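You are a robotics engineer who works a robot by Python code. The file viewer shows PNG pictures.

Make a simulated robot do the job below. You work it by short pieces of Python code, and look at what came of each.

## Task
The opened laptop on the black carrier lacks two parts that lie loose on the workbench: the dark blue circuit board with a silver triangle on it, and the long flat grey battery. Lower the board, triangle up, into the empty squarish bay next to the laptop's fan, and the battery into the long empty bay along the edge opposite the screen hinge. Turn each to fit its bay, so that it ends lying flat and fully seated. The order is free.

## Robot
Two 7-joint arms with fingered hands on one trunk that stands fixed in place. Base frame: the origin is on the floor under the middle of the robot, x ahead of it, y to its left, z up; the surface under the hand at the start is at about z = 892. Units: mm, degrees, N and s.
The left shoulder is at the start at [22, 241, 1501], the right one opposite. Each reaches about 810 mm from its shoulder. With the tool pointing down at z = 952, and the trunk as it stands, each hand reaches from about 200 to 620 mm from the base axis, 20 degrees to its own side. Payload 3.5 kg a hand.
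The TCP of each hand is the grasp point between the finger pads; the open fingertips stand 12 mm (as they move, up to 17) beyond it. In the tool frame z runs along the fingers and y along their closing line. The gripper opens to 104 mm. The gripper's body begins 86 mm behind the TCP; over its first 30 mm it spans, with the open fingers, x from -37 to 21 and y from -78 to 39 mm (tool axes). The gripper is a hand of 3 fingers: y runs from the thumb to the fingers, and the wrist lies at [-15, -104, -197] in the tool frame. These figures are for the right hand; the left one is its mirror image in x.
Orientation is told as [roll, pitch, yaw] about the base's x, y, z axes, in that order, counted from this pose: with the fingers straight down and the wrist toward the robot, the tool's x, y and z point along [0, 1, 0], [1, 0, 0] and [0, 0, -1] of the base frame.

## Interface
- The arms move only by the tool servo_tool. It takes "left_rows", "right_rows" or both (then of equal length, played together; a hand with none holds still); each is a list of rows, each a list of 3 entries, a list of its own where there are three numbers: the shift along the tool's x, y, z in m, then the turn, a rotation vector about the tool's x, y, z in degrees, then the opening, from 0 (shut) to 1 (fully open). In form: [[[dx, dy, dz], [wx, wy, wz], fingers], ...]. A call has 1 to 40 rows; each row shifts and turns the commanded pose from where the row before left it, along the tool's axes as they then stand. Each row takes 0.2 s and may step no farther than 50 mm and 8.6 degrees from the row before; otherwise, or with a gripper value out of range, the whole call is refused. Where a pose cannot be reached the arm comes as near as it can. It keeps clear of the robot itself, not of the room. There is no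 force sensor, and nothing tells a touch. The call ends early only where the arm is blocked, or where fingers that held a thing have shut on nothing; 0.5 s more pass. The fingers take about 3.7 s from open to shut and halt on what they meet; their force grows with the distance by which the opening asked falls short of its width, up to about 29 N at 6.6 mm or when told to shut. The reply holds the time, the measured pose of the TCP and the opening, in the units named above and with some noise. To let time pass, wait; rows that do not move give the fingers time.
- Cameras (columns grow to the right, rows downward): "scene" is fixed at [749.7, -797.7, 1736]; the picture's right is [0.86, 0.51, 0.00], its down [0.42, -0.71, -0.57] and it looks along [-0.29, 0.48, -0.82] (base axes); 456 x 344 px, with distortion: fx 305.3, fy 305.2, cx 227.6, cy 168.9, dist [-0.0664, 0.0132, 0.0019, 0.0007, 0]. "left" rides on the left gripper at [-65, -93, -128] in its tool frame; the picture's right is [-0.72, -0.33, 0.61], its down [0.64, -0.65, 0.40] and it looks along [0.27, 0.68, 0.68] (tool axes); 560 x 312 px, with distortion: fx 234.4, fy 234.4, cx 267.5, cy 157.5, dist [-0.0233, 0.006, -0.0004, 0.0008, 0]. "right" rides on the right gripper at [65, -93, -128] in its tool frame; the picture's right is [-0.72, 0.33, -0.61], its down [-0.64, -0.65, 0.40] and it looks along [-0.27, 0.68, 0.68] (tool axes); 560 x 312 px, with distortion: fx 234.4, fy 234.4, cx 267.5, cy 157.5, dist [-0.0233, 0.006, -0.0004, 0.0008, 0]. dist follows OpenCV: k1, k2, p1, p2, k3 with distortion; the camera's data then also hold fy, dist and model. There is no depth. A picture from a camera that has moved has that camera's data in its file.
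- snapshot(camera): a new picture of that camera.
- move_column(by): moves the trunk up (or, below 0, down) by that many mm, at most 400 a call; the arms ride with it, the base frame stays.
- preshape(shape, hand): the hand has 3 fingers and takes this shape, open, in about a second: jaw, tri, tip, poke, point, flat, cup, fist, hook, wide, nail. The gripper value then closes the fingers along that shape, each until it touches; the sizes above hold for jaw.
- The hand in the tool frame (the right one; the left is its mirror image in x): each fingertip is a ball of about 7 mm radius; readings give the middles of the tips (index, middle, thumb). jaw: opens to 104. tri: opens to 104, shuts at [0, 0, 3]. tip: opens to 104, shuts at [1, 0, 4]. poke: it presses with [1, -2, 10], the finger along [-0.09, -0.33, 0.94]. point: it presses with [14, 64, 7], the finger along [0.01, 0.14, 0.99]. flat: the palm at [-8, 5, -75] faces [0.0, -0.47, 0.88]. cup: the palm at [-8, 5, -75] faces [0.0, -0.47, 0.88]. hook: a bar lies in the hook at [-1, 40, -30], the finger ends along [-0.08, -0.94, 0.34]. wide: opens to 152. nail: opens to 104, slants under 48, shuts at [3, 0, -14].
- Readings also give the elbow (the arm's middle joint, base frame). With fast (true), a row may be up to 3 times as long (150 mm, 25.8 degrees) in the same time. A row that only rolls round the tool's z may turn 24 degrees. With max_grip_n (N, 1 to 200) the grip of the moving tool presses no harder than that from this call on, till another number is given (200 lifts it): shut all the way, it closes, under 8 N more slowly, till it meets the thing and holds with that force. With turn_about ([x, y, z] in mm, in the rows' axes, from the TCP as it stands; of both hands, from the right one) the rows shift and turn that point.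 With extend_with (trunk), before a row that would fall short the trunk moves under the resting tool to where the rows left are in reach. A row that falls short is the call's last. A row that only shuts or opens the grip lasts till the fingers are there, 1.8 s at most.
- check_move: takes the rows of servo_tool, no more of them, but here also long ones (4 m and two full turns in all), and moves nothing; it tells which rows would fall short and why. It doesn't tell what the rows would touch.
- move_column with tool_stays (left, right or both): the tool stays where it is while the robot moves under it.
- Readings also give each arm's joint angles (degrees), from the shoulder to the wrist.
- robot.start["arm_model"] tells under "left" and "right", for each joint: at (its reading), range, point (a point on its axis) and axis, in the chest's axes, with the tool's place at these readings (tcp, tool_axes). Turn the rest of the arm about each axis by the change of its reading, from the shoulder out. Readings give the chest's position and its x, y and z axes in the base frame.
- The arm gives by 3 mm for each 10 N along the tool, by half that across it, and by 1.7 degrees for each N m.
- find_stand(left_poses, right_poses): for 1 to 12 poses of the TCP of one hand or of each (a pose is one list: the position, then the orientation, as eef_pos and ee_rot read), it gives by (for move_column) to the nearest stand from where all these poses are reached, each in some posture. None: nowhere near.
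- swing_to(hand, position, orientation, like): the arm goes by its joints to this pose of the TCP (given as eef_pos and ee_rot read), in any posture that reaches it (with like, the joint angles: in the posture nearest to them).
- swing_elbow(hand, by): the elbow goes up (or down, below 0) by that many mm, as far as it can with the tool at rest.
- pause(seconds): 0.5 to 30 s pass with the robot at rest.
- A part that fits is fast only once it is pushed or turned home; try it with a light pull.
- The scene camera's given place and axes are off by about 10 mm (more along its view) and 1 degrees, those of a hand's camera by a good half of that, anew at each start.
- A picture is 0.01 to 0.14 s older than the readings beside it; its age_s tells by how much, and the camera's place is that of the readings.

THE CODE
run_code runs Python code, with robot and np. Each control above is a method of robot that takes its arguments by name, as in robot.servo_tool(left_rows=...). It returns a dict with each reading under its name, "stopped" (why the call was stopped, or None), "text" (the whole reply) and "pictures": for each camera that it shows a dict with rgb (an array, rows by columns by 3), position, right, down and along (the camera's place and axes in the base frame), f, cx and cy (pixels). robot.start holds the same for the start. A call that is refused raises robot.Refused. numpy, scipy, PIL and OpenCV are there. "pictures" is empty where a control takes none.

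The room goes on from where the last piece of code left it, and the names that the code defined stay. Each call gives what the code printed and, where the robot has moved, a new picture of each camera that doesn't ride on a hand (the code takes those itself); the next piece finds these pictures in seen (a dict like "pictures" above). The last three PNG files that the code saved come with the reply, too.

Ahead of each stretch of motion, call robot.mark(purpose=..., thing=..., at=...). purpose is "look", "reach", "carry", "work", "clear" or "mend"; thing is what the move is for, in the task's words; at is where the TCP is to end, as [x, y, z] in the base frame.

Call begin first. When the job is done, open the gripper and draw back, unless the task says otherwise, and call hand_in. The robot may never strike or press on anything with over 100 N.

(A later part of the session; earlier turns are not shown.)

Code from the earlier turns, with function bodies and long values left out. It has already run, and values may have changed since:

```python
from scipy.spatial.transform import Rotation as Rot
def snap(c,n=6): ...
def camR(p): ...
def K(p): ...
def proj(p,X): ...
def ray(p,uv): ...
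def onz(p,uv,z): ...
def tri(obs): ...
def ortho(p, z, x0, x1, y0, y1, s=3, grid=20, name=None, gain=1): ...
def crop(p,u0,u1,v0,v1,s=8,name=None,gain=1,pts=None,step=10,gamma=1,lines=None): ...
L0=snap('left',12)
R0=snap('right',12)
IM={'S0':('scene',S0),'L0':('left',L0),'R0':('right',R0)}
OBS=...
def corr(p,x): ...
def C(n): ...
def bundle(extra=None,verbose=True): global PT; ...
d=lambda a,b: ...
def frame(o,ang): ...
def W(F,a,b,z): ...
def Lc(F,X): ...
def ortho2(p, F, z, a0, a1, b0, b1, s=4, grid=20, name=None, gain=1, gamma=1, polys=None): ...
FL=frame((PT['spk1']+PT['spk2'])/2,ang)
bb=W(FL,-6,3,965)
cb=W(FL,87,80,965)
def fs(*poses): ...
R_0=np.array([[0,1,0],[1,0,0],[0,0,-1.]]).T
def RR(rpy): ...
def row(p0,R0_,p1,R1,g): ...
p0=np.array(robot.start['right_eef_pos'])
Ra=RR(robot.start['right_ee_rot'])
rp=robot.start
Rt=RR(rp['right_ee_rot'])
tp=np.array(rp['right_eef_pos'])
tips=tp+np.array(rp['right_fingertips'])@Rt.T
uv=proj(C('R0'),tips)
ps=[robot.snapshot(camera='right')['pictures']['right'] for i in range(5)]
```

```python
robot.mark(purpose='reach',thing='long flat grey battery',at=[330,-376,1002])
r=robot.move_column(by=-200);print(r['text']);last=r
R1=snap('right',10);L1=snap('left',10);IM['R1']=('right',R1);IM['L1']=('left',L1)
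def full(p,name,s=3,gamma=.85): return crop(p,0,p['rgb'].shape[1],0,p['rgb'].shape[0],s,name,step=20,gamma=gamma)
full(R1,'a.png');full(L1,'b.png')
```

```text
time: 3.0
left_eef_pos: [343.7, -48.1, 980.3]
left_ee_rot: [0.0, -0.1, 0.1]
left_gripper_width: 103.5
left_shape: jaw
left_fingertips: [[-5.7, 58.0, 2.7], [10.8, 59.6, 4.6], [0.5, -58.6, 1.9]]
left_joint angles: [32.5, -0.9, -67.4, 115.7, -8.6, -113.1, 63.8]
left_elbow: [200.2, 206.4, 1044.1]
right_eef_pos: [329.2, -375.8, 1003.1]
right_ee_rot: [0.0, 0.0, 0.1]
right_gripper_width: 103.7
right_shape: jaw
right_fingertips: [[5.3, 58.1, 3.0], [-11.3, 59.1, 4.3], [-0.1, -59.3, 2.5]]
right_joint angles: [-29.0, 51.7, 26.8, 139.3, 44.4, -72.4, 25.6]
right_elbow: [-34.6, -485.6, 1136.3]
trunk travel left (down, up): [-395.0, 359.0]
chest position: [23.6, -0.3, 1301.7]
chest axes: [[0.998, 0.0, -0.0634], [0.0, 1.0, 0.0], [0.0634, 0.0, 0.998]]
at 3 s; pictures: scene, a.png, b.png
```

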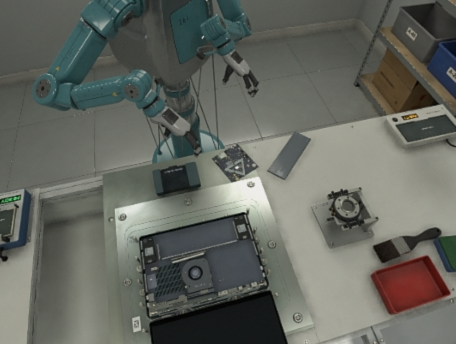

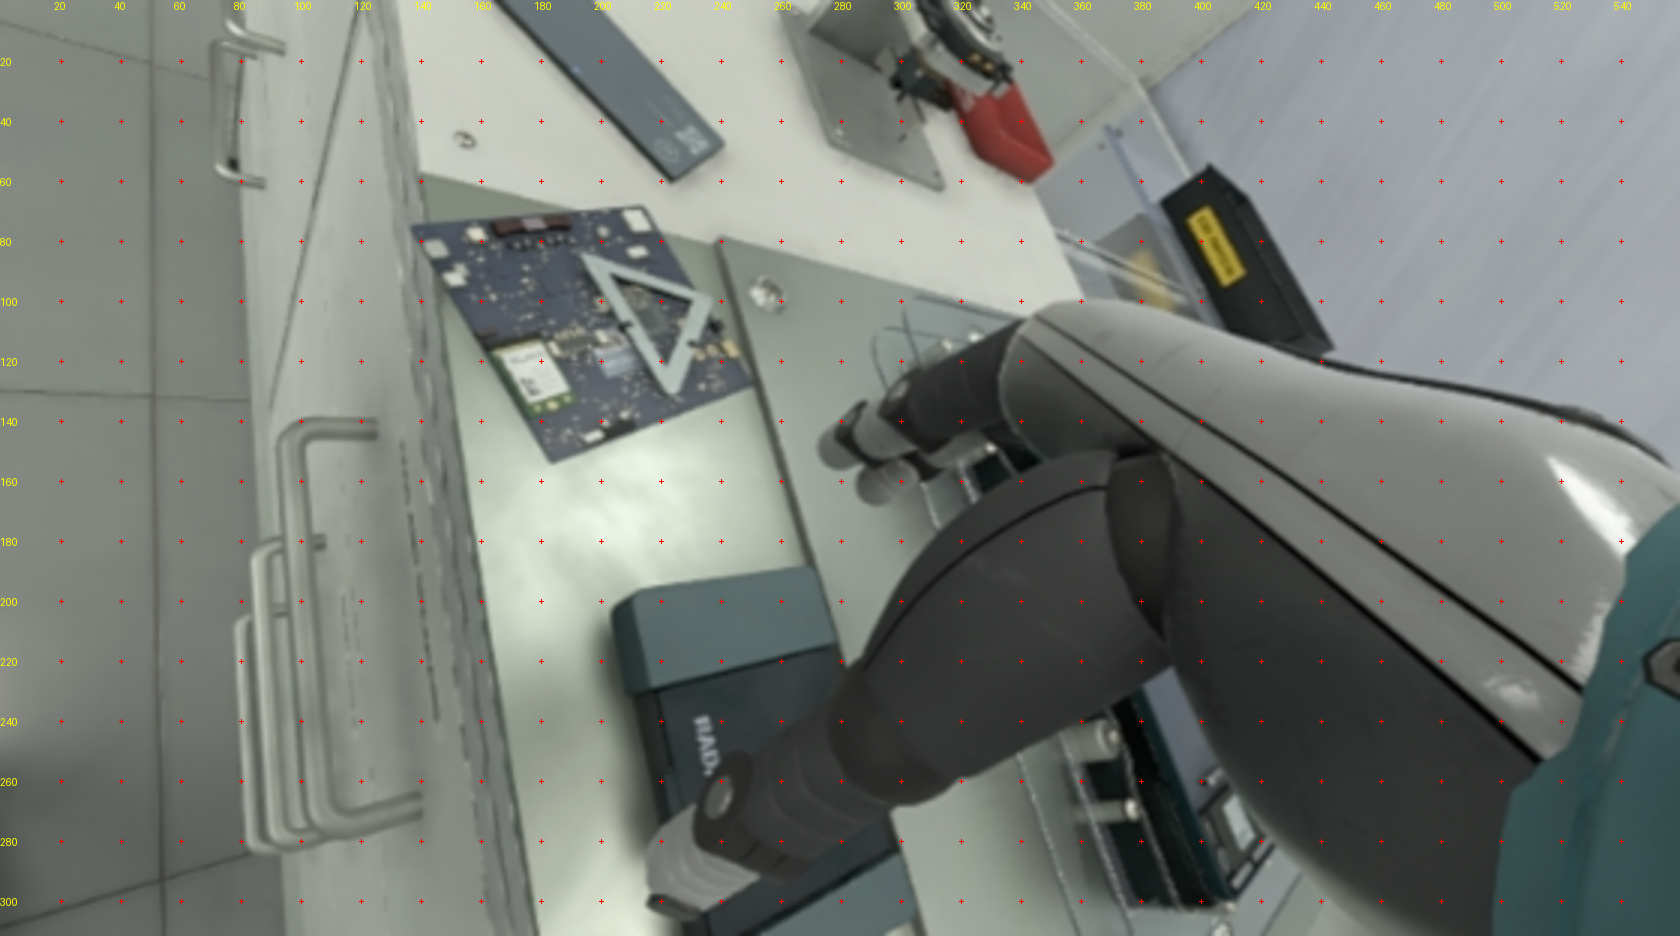

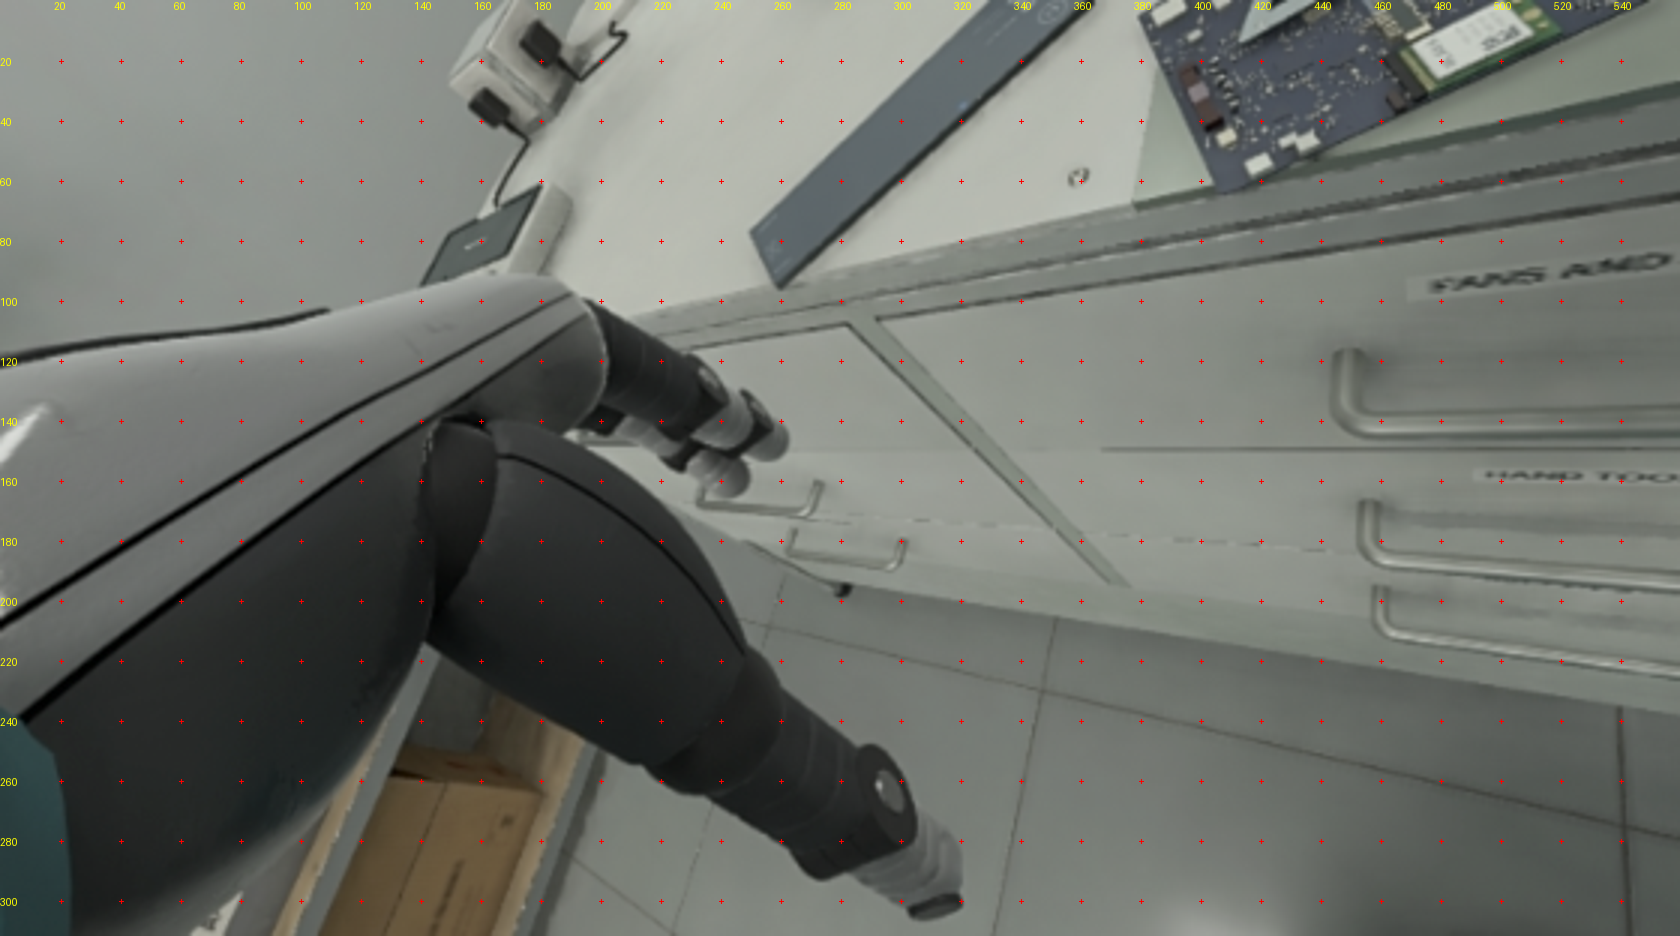

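```python
from scipy.spatial.transform import Slerp
from scipy.interpolate import PchipInterpolator
CMD={'p':np.array(last['right_eef_pos'],float),'R':RR(last['right_ee_rot']),'g':1.0}
def plan(wps,step=30,astep=6,ease=True,n=None,start=None):
    # wps: list of (pos, rpy or R, grip); smooth path through them
    st=start or CMD
    ps=[st['p']]+[np.array(w[0],float) for w in wps]
    Rs=[st['R']]+[(RR(w[1]) if np.size(w[1])==3 else w[1]) for w in wps]
    gs=[st['g']]+[w[2] for w in wps]
    seg=[max(np.linalg.norm(ps[i+1]-ps[i])/step,np.degrees(Rot.from_matrix(Rs[i].T@Rs[i+1]).magnitude())/astep,1e-3) for i in range(len(wps))]
    s=np.r_[0,np.cumsum(seg)]
    N=n or max(1,int(np.ceil(s[-1]*(1.25 if ease else 1))))
    t=np.arange(1,N+1)/N
    if ease: t=.5*t+.5*(3*t**2-2*t**3)
    t=np.clip(t*s[-1],0,s[-1])
    P_=PchipInterpolator(s,np.array(ps))(t);Rm=Slerp(s,Rot.from_matrix(Rs))(t).as_matrix();G=np.interp(t,s,gs)
    rows=[];p,R=st['p'],st['R']
    for i in range(N): rows.append(row(p,R,P_[i],Rm[i],G[i]));p,R=P_[i],Rm[i]
    return rows,{'p':p,'R':R,'g':G[-1]}
def tipsW(r):
    return np.array(r['right_eef_pos'])+np.array(r['right_fingertips'])@RR(r['right_ee_rot']).T
def show(r):
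    print('t',r['time'],'stopped',r['stopped'],'pos',r['right_eef_pos'],'cmd',np.round(CMD['p'],1),'rot',r['right_ee_rot'],'w',r['right_gripper_width'])
    print('  tips',r['right_fingertips'],'z',np.round(tipsW(r)[:,2],1),'q',r['right_joint angles'],'elb',r['right_elbow'],'chest',r['chest position'])
def go(wps,check=True,kw={},**k):
    global last
    rows,end=plan(wps,**k)
    if check:
        c=robot.check_move(right_rows=rows)['text']
        if 'fall short' in c and 'no row' not in c.lower(): print('NOT MOVED',c);return None
    r=robot.servo_tool(right_rows=rows,**kw);last=r
    if r['stopped']: print(r['text']);CMD.update(p=np.array(r['right_eef_pos'],float),R=RR(r['right_ee_rot']),g=end['g'])
    else: CMD.update(end)
    show(r);return r
rows,_=plan([([613,-159,945],[0,0,-2.8],.8),([613,-159,903],[0,0,-2.8],.8)])
print(robot.check_move(right_rows=rows)['text'])
rows,_=plan([([613,-159,945],[0,0,-2.8],.8),([570,-370,1010],[0,0,-22],.8),(bb,[0,0,-44.4],.8)],step=45)
print(robot.check_move(right_rows=rows)['text'])
robot.mark(purpose='reach',thing='long flat grey battery',at=[613,-159,907])
go([([445,-287,965],[0,0,-1],.9)])
R2=snap('right',10);IM['R2']=('right',R2);full(R2,'a.png')
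crop(L1,370,560,0,80,8,'b.png',gamma=.8)
```

```text
every row is in reach
right fingertips at the last pose, as now bent (base frame): [[672.0, -156.0, 900.0], [672.0, -173.0, 899.0], [554.0, -156.0, 901.0]]
every row is in reach
right fingertips at the last pose, as now bent (base frame): [[568.0, -622.0, 962.0], [557.0, -635.0, 961.0], [481.0, -545.0, 963.0]]
t 4.9 stopped None pos [444.5, -286.6, 966.1] cmd [ 445. -287.  965.] rot [0.1, -0.1, -1.0] w 93.4
  tips [[5.2, 52.8, 4.7], [-10.3, 53.4, 4.3], [0.1, -54.4, 4.4]] z [961.5 961.9 961.6] q [13.9, 42.4, -17.4, 121.8, 26.1, -80.4, 34.4] elb [109.1, -438.9, 1081.6] chest [23.7, -0.3, 1301.6]
at 5 s; pictures: scene, a.png, b.png
```

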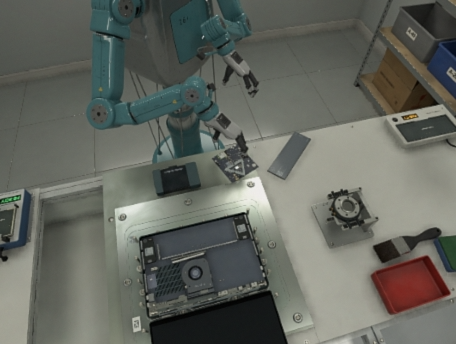

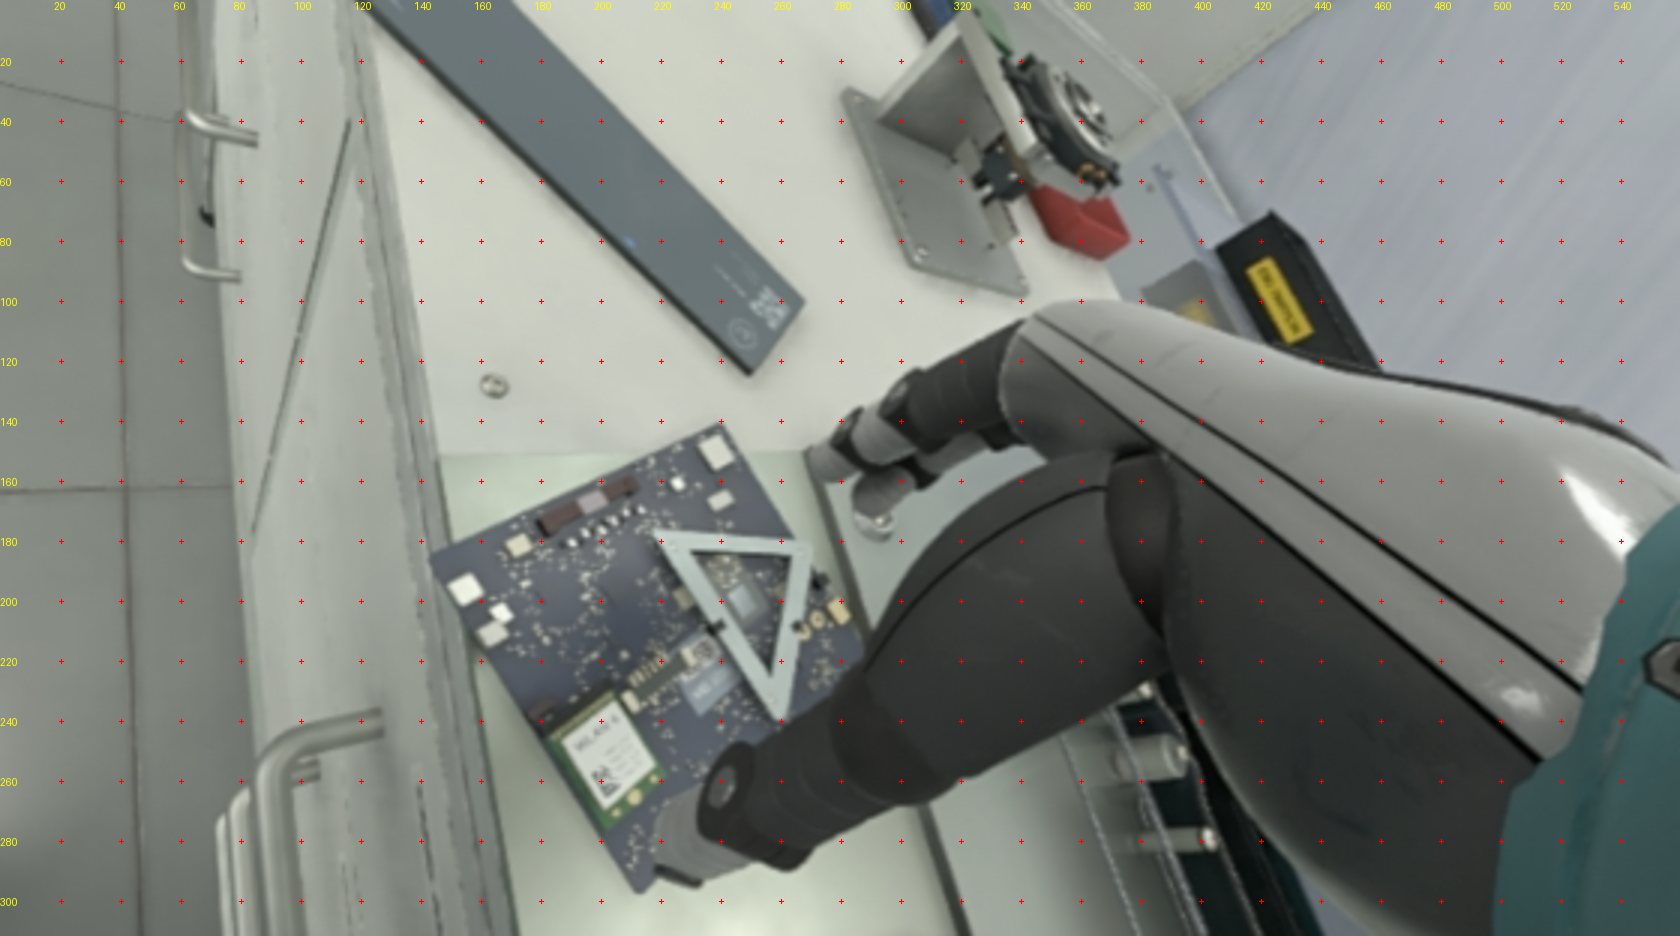

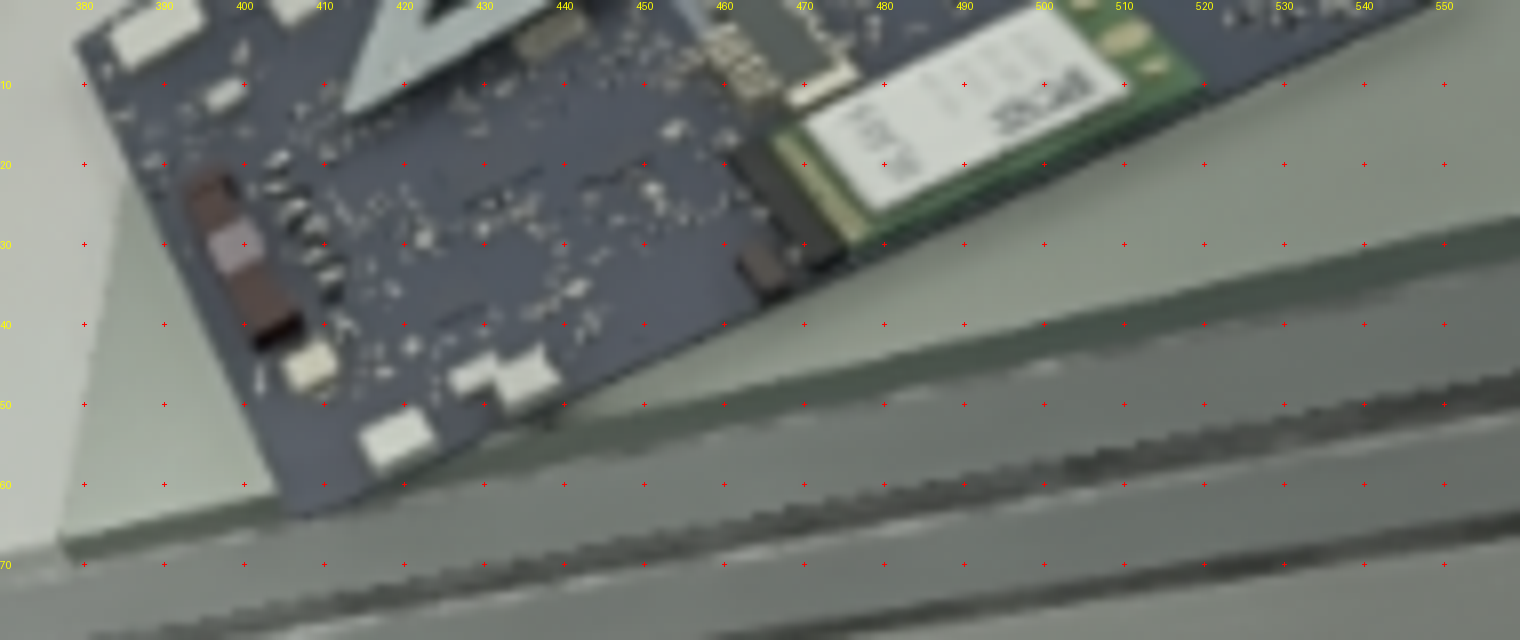

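```python
def pp(n,keys=None): return proj(C(n),[PT[k] for k in (keys or PT)])
crop(R2,135,300,115,305,7,'a.png',gamma=.8,pts=pp('R2'))
crop(R1,130,270,35,160,9,'b.png',gamma=.8,pts=pp('R1'))
crop(L1,240,440,0,100,8,'c.png',gamma=.8,pts=pp('L1'))
for k in PT:
    print(k,[np.round(proj(C(n),PT[k])[0],1).tolist() for n in ['R2','R1','L1']])
```

```text
bA [[138.1, 183.5], [134.6, 73.0], [407.6, 65.0]]
bB [[238.1, 138.7], [213.2, 66.5], [379.1, 4.5]]
bC [[288.0, 216.9], [250.4, 126.5], [485.0, -61.8]]
bD [[209.8, 297.9], [182.1, 153.1], [557.0, -4.0]]
chip [[246.2, 199.7], [215.7, 104.6], [448.1, -16.2]]
w1 [[236.6, 148.9], [211.0, 71.6], [389.8, 2.5]]
w2 [[237.9, 165.2], [211.1, 82.0], [407.2, -1.5]]
w3 [[227.1, 276.2], [195.9, 143.5], [536.8, -17.3]]
w4 [[151.4, 194.6], [143.6, 80.8], [420.4, 54.5]]
t1 [[214.7, 174.8], [191.4, 81.4], [413.3, 13.1]]
t2 [[269.5, 179.3], [236.6, 97.5], [430.4, -33.3]]
t3 [[258.2, 240.6], [222.7, 131.3], [504.1, -38.3]]
scr [[291.4, 169.7], [256.0, 95.4], [424.8, -54.1]]
riv [[161.6, 126.3], [153.4, 44.3], [359.6, 58.5]]
aA [[112.5, -10.4], [120.1, -50.8], [257.9, 94.7]]
aB [[153.4, -18.2], [151.4, -51.5], [248.7, 77.0]]
aC [[267.3, 98.7], [241.2, 45.8], [341.3, -12.1]]
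aD [[250.1, 122.1], [224.1, 57.3], [364.0, -3.2]]
plate [[268.5, 146.9], [238.3, 77.1], [392.8, -24.3]]
mat [[142.6, 149.9], [138.7, 55.2], [378.1, 67.3]]
spk1 [[401.4, 197.8], [350.3, 128.7], [528.7, -262.1]]
spk2 [[492.7, 393.9], [412.1, 272.6], [49817.8, -46262.0]]
scr2 [[358.4, 343.4], [300.7, 219.2], [959.8, -373.1]]
pin1 [[361.0, 183.0], [315.2, 113.1], [470.9, -160.1]]
pin2 [[527.2, 458.1], [424.1, 301.2], [2781562.4, -2442546.7]]
dot [[492.6, 360.9], [422.6, 261.6], [21389.8, -21255.4]]
qr [[500.4, 358.6], [438.3, 273.4], [35203.7, -35410.7]]
at 5 s; pictures: a.png, b.png, c.png
```

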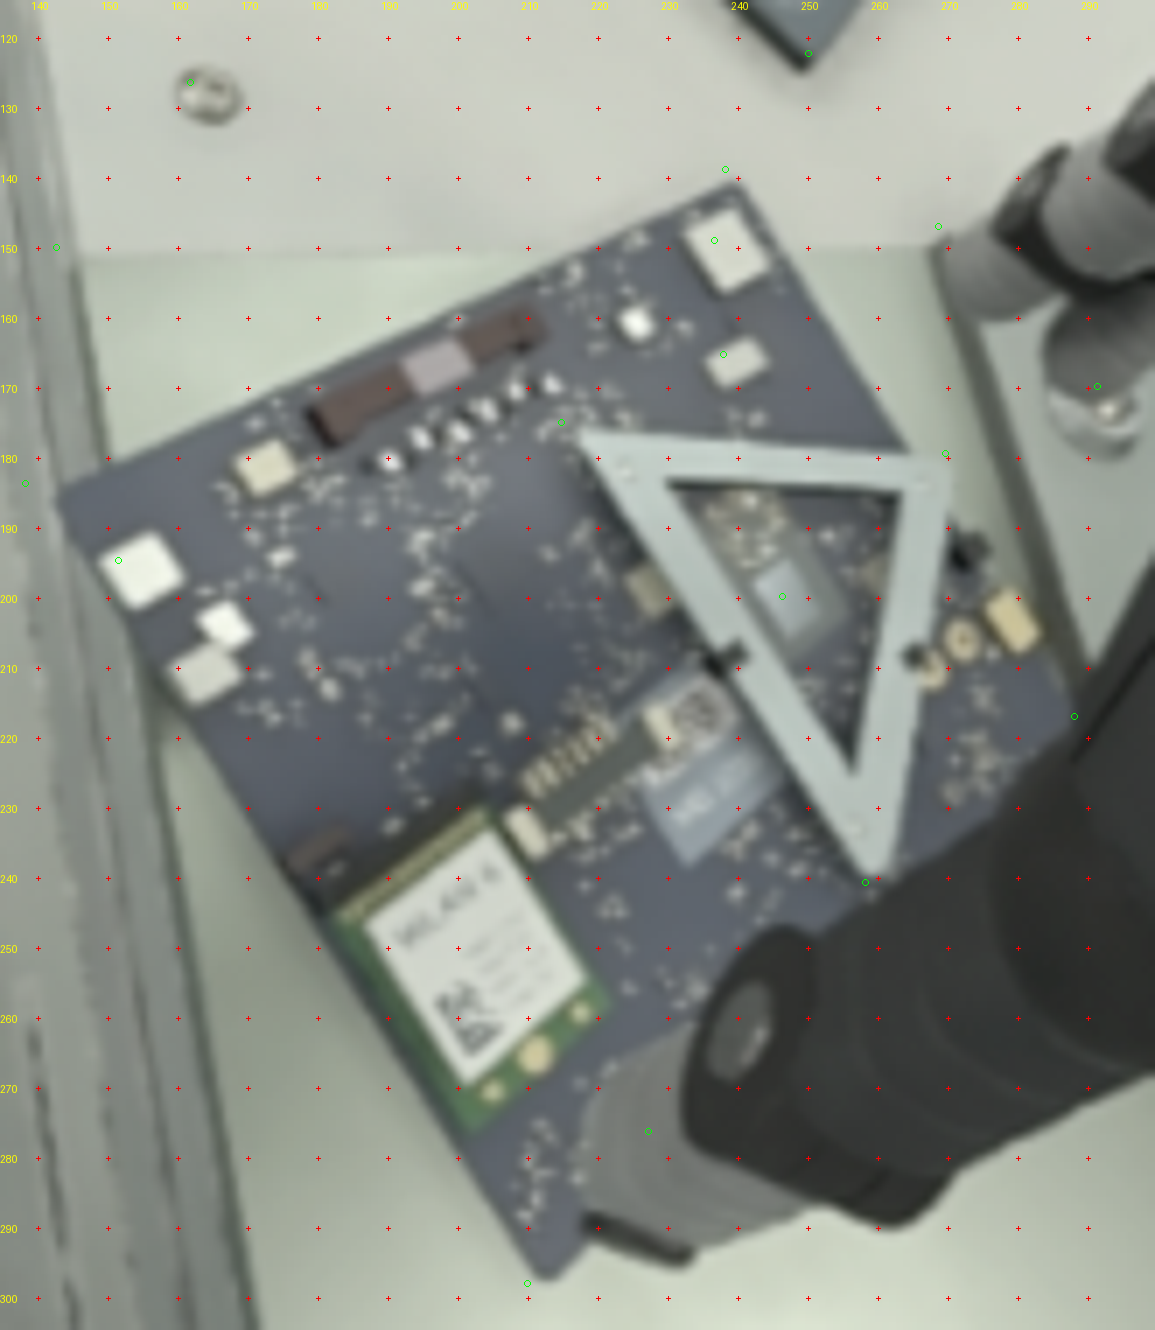

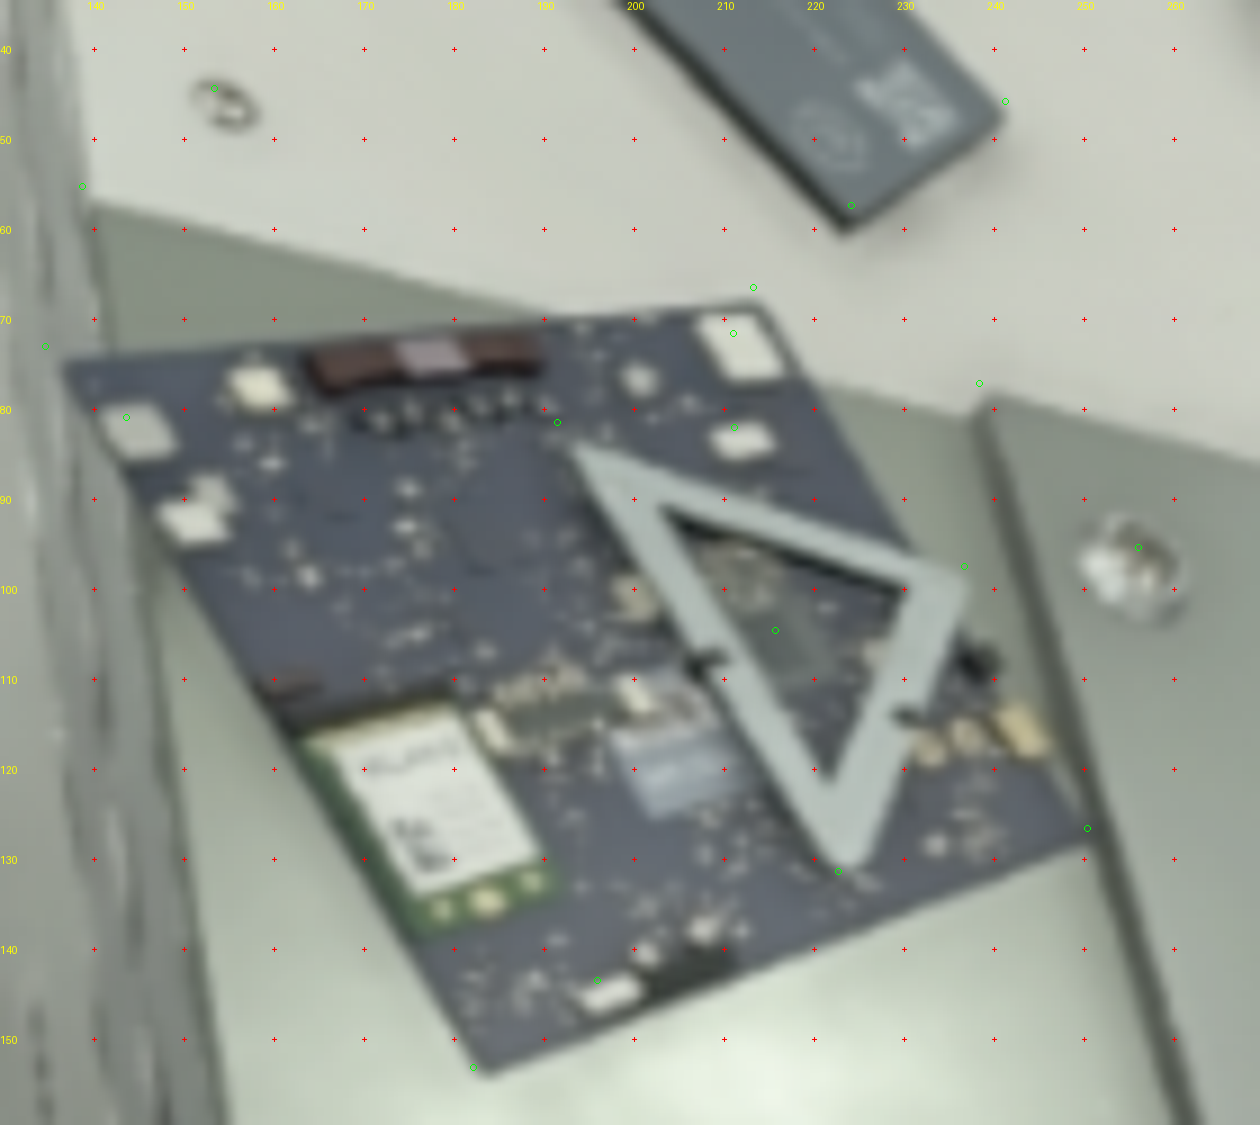

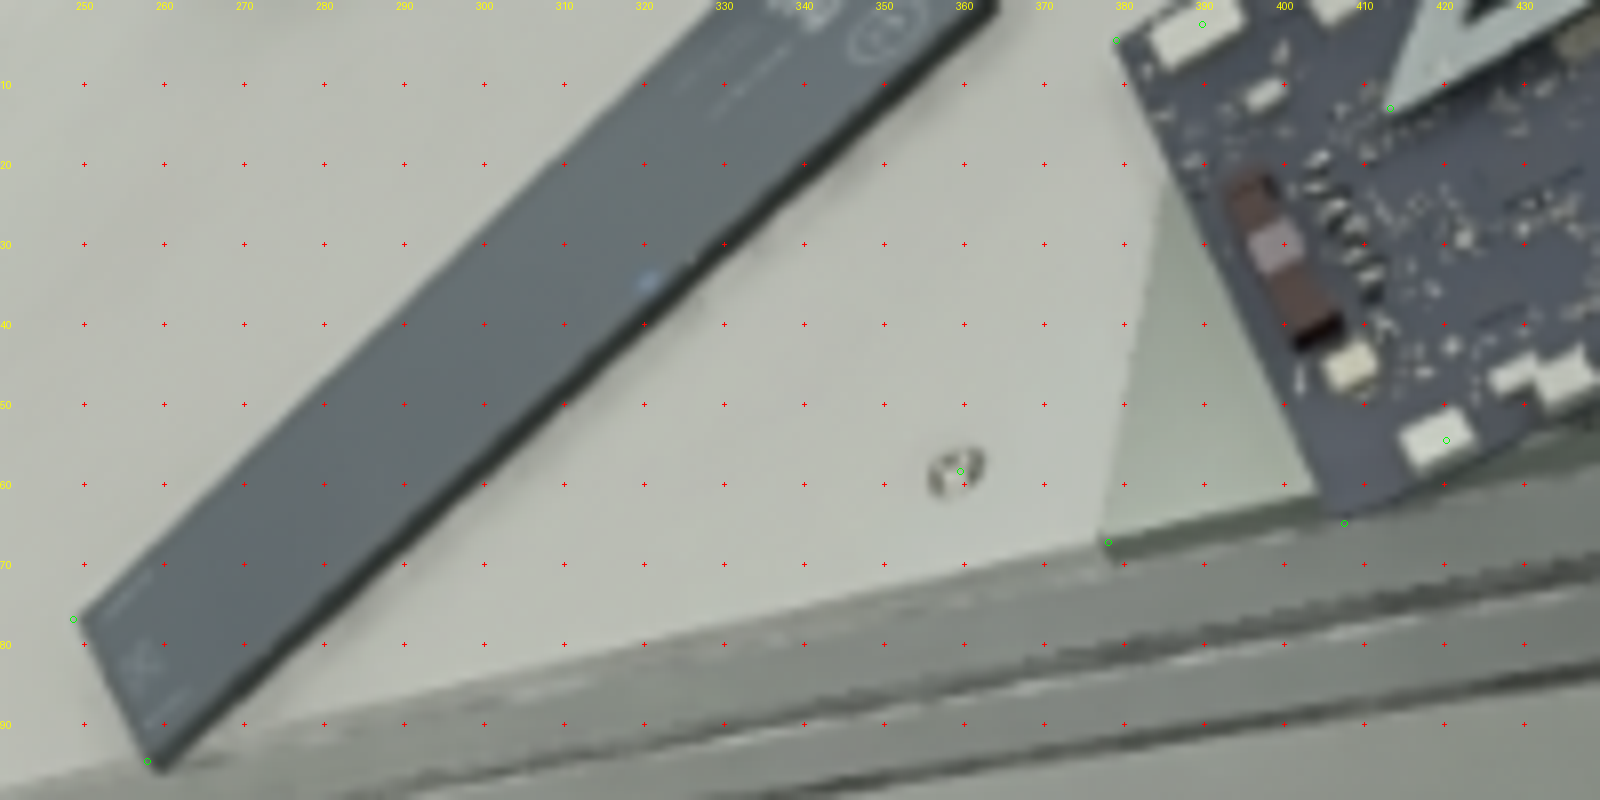

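```python
def add(n,d):
    for k,uv in d.items(): OBS.setdefault(k,{})[n]=uv
add('R2',{'bA':(142.0,184.6),'bB':(240.0,139.9),'bD':(212.3,298.6),'chip':(246.8,199.9),'w1':(238.4,150.2),'w2':(239.7,166.3),'w4':(154.6,195.9),'t1':(216.6,175.6),'t2':(270.7,179.8),'riv':(164.2,128.0),'mat':(146.0,151.2),'aD':(250.5,123.0),'aC':(268.0,99.8),'i1':(228.8,182.7),'i2':(263.6,184.0),'i3':(256.4,226.0),'wl1':(186.4,246.5),'wl2':(204.3,233.6),'wl3':(218.6,254.8),'wl4':(201.2,269.6),'lil':(197.0,166.9),'blue':(209.2,80.3)})
add('R1',{'bA':(136.3,74.6),'bB':(214.3,67.5),'bD':(183.3,154.3),'bC':(251.2,127.7),'w1':(211.8,73.0),'w2':(212.1,83.5),'w3':(197.3,144.8),'w4':(145.0,82.4),'t1':(192.6,83.5),'t2':(237.4,98.8),'t3':(223.6,132.5),'riv':(154.6,46.1),'mat':(139.6,56.8),'aD':(224.4,58.7),'aC':(241.4,47.2),'i1':(202.4,90.2),'i2':(230.0,100.2),'i3':(221.7,122.3),'wl1':(165.6,117.8),'wl2':(179.8,113.0),'wl3':(190.0,129.6),'wl4':(175.6,134.0),'lil':(177.6,74.2),'blue':(191.6,22.9),'plate':(239.0,78.2)})
add('L1',{'bA':(405.8,64.5),'bB':(378.6,4.8),'w1':(389.2,2.6),'w4':(419.0,54.0),'t1':(412.2,14.0),'riv':(359.0,58.4),'mat':(376.8,66.6),'aA':(258.8,93.6),'aB':(249.2,76.8),'wl1':(469.8,14.6),'wl3':None,'wl4':(511.0,10.2),'lil':(398.9,29.8),'blue':(320.4,34.6)})
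del OBS['wl3']['L1']; OBS['wl2']['L1']=OBS['wl1']['L1'];OBS['wl1']['L1']=(479.0,25.9)
add('L0',{'i1':(440.6,104.3),'i2':(447.5,82.0),'i3':(479.2,90.6),'wl1':(478.0,131.9),'wl2':(472.2,121.6),'wl3':(490.8,116.0),'wl4':(497.0,126.2),'lil':(425.2,121.0),'blue':(364.2,108.2)})
add('R0',{'i1':(157.6,150.6),'i2':(182.0,153.8),'i3':(171.4,173.8),'wl1':(129.0,176.0),'wl2':(139.6,171.5),'wl3':(146.6,182.3),'wl4':(136.2,187.0),'lil':(139.8,141.2),'blue':(154.7,95.5)})
TIPOBS=[('R0',tipsW(robot.start),[(279.7,148.6),(292,161.5),(227.3,288.8)])]
def ex(pts,cal,cc):
    return np.concatenate([((proj(cc[n],X)-np.array(uv))/1.0).ravel() for n,X,uv in TIPOBS])
bundle(ex)
print(d('bA','bB'),d('bB','bC'),d('bC','bD'),d('bD','bA'));print(d('aA','aB'),d('aB','aC'),d('aC','aD'),d('aD','aA'))
```

```text
cost 62.02447409357841
scene [-3.95  5.19 -2.45  0.84 -0.26 -0.55] [4.68 4.85 3.21 0.28 0.27 0.25]
left [ 2.08 -0.17  1.76  0.15  0.4   0.8 ] [1.63 1.38 1.33 0.18 0.18 0.2 ]
right [-0.87 -0.69 -0.36  0.38 -0.47 -0.05] [0.58 0.81 1.3  0.18 0.14 0.17]
bA [ 437.6 -212.   891.2] [1.1 1.  1.6] {'S0': [0.1, 0.2], 'L0': [-0.2, -0.5], 'R0': [-0.1, -0.1], 'R1': [-0.0, -0.0], 'L1': [0.2, 0.0], 'R2': [-0.2, 0.1]}
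bB [ 548.4 -261.3  891.9] [1.3 1.1 1.6] {'S0': [-0.0, 0.0], 'L0': [0.0, -0.2], 'R0': [0.0, 0.0], 'R1': [-0.2, 0.3], 'L1': [-0.1, -0.2], 'R2': [-0.2, -0.1]}
bC [ 503.6 -361.2  892.3] [1.3 1.1 1.6] {'S0': [0.6, 0.0], 'L0': [0.5, 0.1], 'R0': [0.2, -0.4], 'R1': [-0.1, -0.0]}
bD [ 392.5 -311.7  890.6] [1.  1.  1.5] {'S0': [-0.3, -0.0], 'L0': [0.0, 0.1], 'R0': [-0.3, 0.0], 'R1': [-0.0, 0.1], 'R2': [0.2, -0.1]}
chip [ 486.  -302.   893.8] [1.2 1.1 1.7] {'S0': [-0.1, -0.1], 'L0': [-0.6, 0.7], 'R0': [0.1, 0.0], 'R2': [0.4, 0.3]}
w1 [ 531.4 -265.5  895. ] [1.2 1.1 1.5] {'S0': [0.0, -0.1], 'L0': [0.1, -0.1], 'R0': [0.1, 0.1], 'R1': [0.0, 0.0], 'L1': [-0.0, 0.0], 'R2': [-0.1, -0.1]}
w2 [ 515.  -276.5  894.2] [1.2 1.  1.6] {'S0': [-0.1, 0.1], 'L0': [0.1, -0.1], 'R0': [0.0, -0.0], 'R1': [-0.1, -0.0], 'R2': [-0.0, -0.1]}
w3 [ 412.4 -316.6  894.9] [1.1 1.  1.6] {'S0': [-0.2, 0.1], 'L0': [-0.0, -0.1], 'R0': [0.1, -0.0], 'R1': [-0.1, -0.0]}
w4 [ 434.6 -225.4  894.2] [1.1 1.  1.5] {'L0': [-0.0, -0.1], 'R0': [0.0, 0.0], 'R1': [-0.1, -0.0], 'L1': [-0.0, 0.1], 'R2': [0.0, 0.1]}
t1 [ 485.  -259.8  896.6] [1.1 1.  1.5] {'S0': [-0.2, 0.2], 'L0': [-0.4, 0.1], 'R0': [0.2, 0.3], 'R1': [-0.2, -0.2], 'L1': [-0.1, -0.1], 'R2': [0.1, 0.4]}
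t2 [ 527.  -317.8  896.1] [1.3 1.1 1.6] {'S0': [0.2, -0.4], 'L0': [-0.4, 0.0], 'R0': [0.3, 0.8], 'R1': [-0.1, -0.1], 'R2': [0.1, 0.2]}
t3 [ 455.5 -332.6  895.5] [1.2 1.  1.6] {'S0': [-0.0, 0.0], 'L0': [0.1, 0.1], 'R0': [0.0, -0.2], 'R1': [0.0, 0.0]}
scr [ 558.4 -338.7  901.6] [1.4 1.2 1.7] {'S0': [-0.0, -0.1], 'L0': [-0.1, 0.0], 'R0': [0.1, 0.1]}
riv [ 496.2 -192.6  890. ] [1.2 1.  1.6] {'S0': [0.1, -0.1], 'L0': [0.2, 0.1], 'R0': [0.1, -0.1], 'R1': [-0.1, 0.0], 'L1': [-0.1, -0.0], 'R2': [0.0, 0.0]}
aA [589.8 -60.6 896.7] [1.7 1.3 1.9] {'S0': [-0.2, -0.0], 'L0': [0.2, -0.4], 'R0': [0.1, 0.1], 'L1': [-0.4, 0.3]}
aB [654.9 -62.3 896.3] [1.8 1.4 1.9] {'S0': [0.2, -0.0], 'L0': [0.3, -0.1], 'R0': [-0.1, -0.1], 'L1': [-0.0, 0.0]}
aC [ 643.9 -264.6  895.7] [1.5 1.2 1.7] {'S0': [-0.0, 0.1], 'L0': [0.1, 0.1], 'R0': [-0.1, -0.1], 'R1': [0.1, -0.0], 'R2': [0.0, 0.0]}
aD [ 579.9 -261.2  895.6] [1.4 1.1 1.6] {'S0': [0.5, -0.1], 'L0': [0.0, 0.3], 'R0': [-0.2, -0.1], 'R1': [-0.0, -0.0], 'R2': [0.3, 0.2]}
plate [ 567.7 -298.8  896.6] [1.4 1.1 1.7] {'S0': [-0.2, 0.0], 'L0': [-0.2, -0.2], 'R0': [-0.1, 0.0], 'R1': [-0.1, 0.1]}
mat [ 464.9 -195.6  889.5] [1.2 1.  1.6] {'L0': [-0.0, -0.0], 'R0': [0.2, -0.3], 'R1': [0.4, -0.1], 'L1': [0.2, 0.1], 'R2': [-0.3, 0.1]}
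spk1 [ 615.4 -506.1  954.8] [1.7 1.4 1.9] {'S0': [-0.1, 0.0], 'R0': [-0.0, -0.1]}
spk2 [ 437.4 -686.   954.6] [1.8 1.7 2. ] {'S0': [-0.3, 0.0], 'R0': [-0.1, -0.2]}
scr2 [ 421.5 -492.6  900.5] [1.4 1.3 2. ] {'S0': [-0.1, 0.0], 'R0': [-0.0, -0.1]}
pin1 [ 599.2 -436.5  933.8] [1.6 1.3 1.9] {'S0': [-0.2, 0.1], 'R0': [-0.0, -0.2]}
pin2 [ 391.3 -675.   971.9] [1.8 1.7 2. ] {'S0': [1.9, 0.0], 'R0': [0.2, 0.5]}
dot [ 484.4 -739.6  949.4] [2.  1.9 2.1] {'S0': [-0.1, 0.0], 'R0': [-0.0, -0.1]}
qr [ 514.1 -840.3  933.7] [2.3 2.2 2.4] {'S0': [-0.1, -0.0], 'R0': [-0.0, -0.1]}
i1 [ 487.7 -274.3  896.4] [1.3 1.  1.7] {'L0': [0.1, 0.1], 'R0': [0.5, -0.0], 'R1': [-0.5, -0.1], 'R2': [0.1, -0.0]}
i2 [ 516.3 -311.9  894.3] [1.4 1.1 1.7] {'L0': [-0.3, -0.1], 'R0': [-0.3, 0.1], 'R1': [0.8, -0.1], 'R2': [-0.2, 0.3]}
i3 [ 466.1 -321.9  896.7] [1.2 1.  1.6] {'L0': [0.1, -0.1], 'R0': [0.2, -0.3], 'R1': [-0.2, 0.0], 'R2': [-0.1, 0.0]}
wl1 [ 414.5 -269.9  894.1] [1.  1.  1.5] {'L0': [-0.2, 0.1], 'R0': [0.1, 0.3], 'R1': [0.3, -0.1], 'L1': [-0.1, -0.1], 'R2': [-0.1, 0.2]}
wl2 [ 431.4 -277.2  895.5] [1.1 1.  1.6] {'L0': [0.1, 0.4], 'R0': [-0.2, 0.3], 'R1': [-0.0, 0.7], 'L1': [-0.1, -0.6], 'R2': [-0.2, -0.7]}
wl3 [ 423.  -298.5  894.9] [1.1 1.  1.6] {'L0': [0.2, -0.2], 'R0': [-0.3, 0.3], 'R1': [-0.2, 0.0], 'R2': [0.1, -0.3]}
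wl4 [ 405.8 -290.5  894. ] [1.  1.  1.5] {'L0': [-0.1, 0.0], 'R0': [-0.5, 0.1], 'R1': [0.3, -0.1], 'L1': [0.1, 0.1], 'R2': [0.0, -0.1]}
lil [ 480.5 -239.1  895.4] [1.2 1.  1.6] {'L0': [0.2, -0.0], 'R0': [0.1, 0.0], 'R1': [0.0, -0.2], 'L1': [0.2, 0.2], 'R2': [0.1, -0.1]}
blue [ 587.8 -189.6  895.7] [1.5 1.1 1.7] {'L0': [0.1, 0.0], 'R0': [-0.1, 0.0], 'R1': [0.3, -0.1], 'L1': [0.3, 0.3], 'R2': [0.1, -0.2]}
121.3 109.5 121.7 109.5
65.1 202.5 64.1 200.9
at 5 s; pictures: none, as the robot has not moved
```

```python
go([([590,-180,940],[0,0,-3],.78),([617,-161,920],[0,0,-3],.76)])
R3=snap('right',10);IM['R3']=('right',R3);r3=last
pl=pp('R3',['aA','aB','aC','aD','aA'])
crop(R3,0,560,0,312,3,'a.png',step=20,lines=[pl],pts=proj(C('R3'),tipsW(last)))
```

```text
t 7.4 stopped None pos [617.0, -160.3, 921.0] cmd [ 617. -161.  920.] rot [-0.2, -0.1, -3.1] w 78.9
  tips [[6.0, 46.4, 4.5], [-11.0, 46.6, 3.5], [0.1, -48.2, 3.5]] z [916.6 917.6 917.4] q [45.0, 11.4, -34.1, 70.0, 11.0, -68.7, 32.2] elb [259.9, -283.4, 1092.0] chest [23.8, -0.2, 1301.6]
at 8 s; pictures: scene, a.png
```

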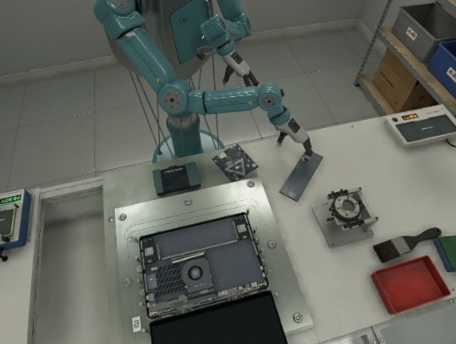

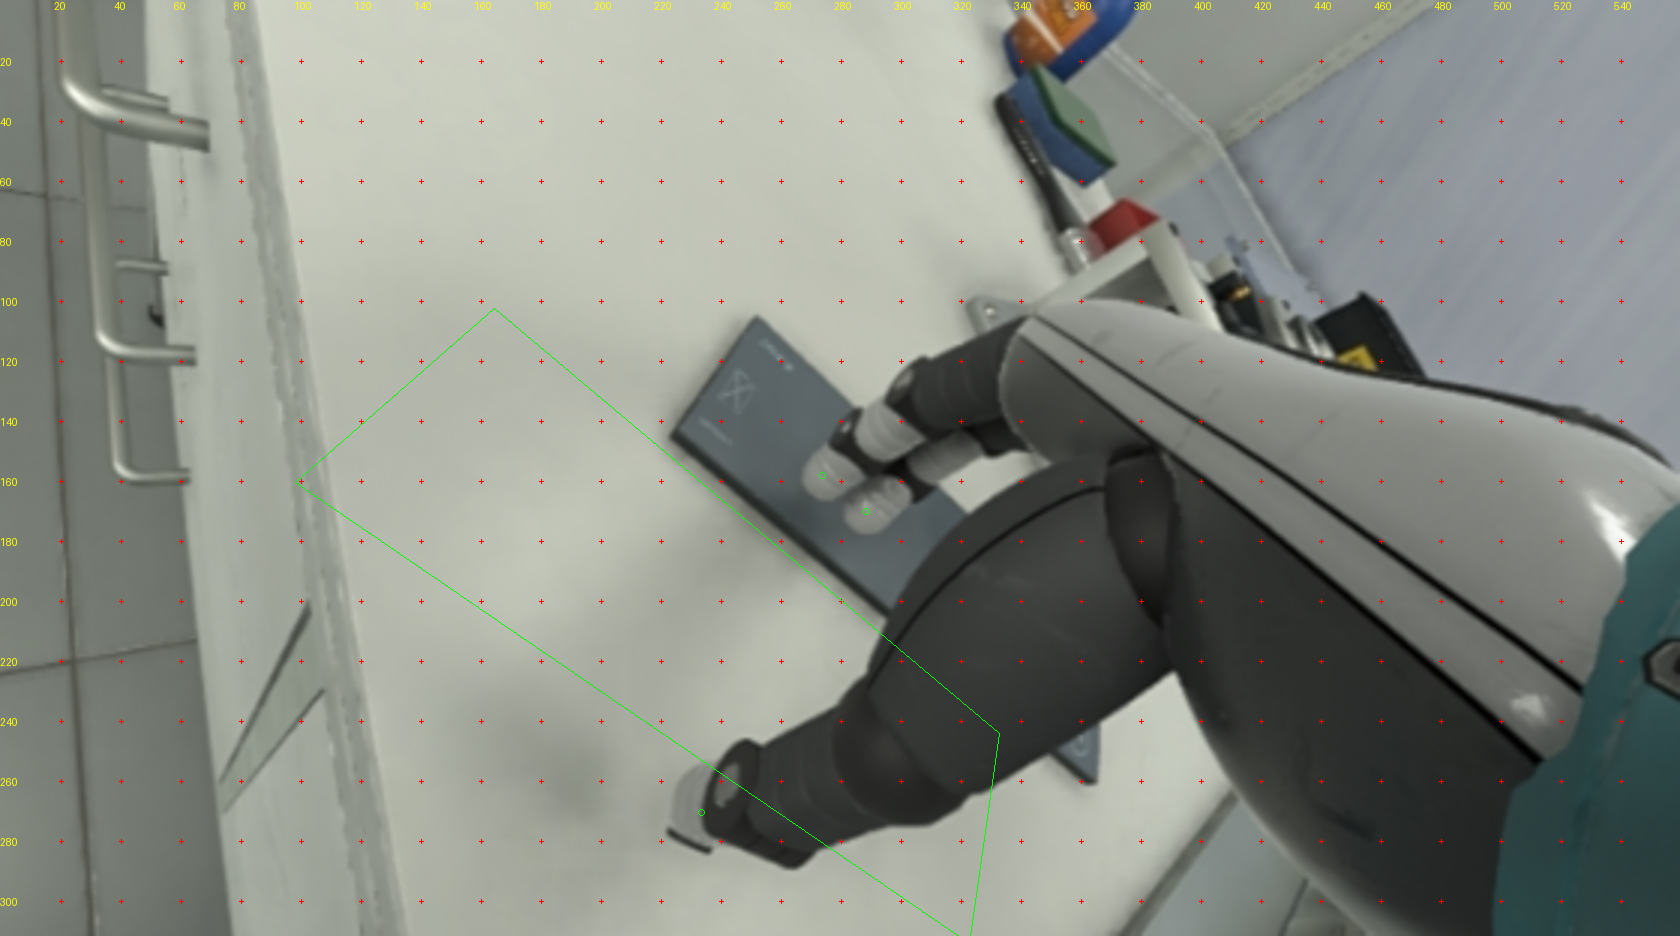

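```python
S1=snap('scene',12);IM['S1']=('scene',S1)
crop(R3,210,380,95,275,7,'a.png',gamma=.8)
crop(S1,130,370,120,330,5,'b.png',gamma=.8,lines=[pp('S1',['aA','aB','aC','aD','aA']),pp('S1',['bA','bB','bC','bD','bA'])],pts=pp('S1',['spk1','spk2','scr','dot']))
q=onz(C('R3'),[(222.6,143.6),(251.6,104.2),(365.6,259.4)],896);print(q,np.linalg.norm(q[0]-q[1]),np.linalg.norm(q[0]-q[2]))
print(last['text'])
```

```text
[[ 658.68410823 -117.03344059  896.        ]
 [ 725.28407446 -120.96092261  896.        ]
 [ 653.60543004 -319.71741145  896.        ]] 66.71566994504057 202.7475894174109
time: 7.4
left_eef_pos: [343.9, -46.7, 979.3]
left_ee_rot: [0.0, 0.0, 0.1]
left_gripper_width: 103.5
left_shape: jaw
left_fingertips: [[-5.7, 58.0, 2.7], [10.8, 59.6, 4.6], [0.5, -58.6, 1.9]]
left_joint angles: [32.4, -0.8, -67.4, 115.7, -8.6, -113.1, 63.8]
left_elbow: [199.8, 212.8, 1041.0]
right_eef_pos: [617.0, -160.3, 921.0]
right_ee_rot: [-0.2, -0.1, -3.1]
right_gripper_width: 78.9
right_shape: jaw
right_fingertips: [[6.0, 46.4, 4.5], [-11.0, 46.6, 3.5], [0.1, -48.2, 3.5]]
right_joint angles: [45.0, 11.4, -34.1, 70.0, 11.0, -68.7, 32.2]
right_elbow: [259.9, -283.4, 1092.0]
right joints allow a turn about the tool's z of: [60.0, -70.0]
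trunk travel left (down, up): [-395.0, 359.0]
chest position: [23.8, -0.2, 1301.6]
chest axes: [[0.998, 0.0, -0.0637], [0.0, 1.0, 0.0], [0.0637, 0.0, 0.998]]
at 8 s; pictures: a.png, b.png
```

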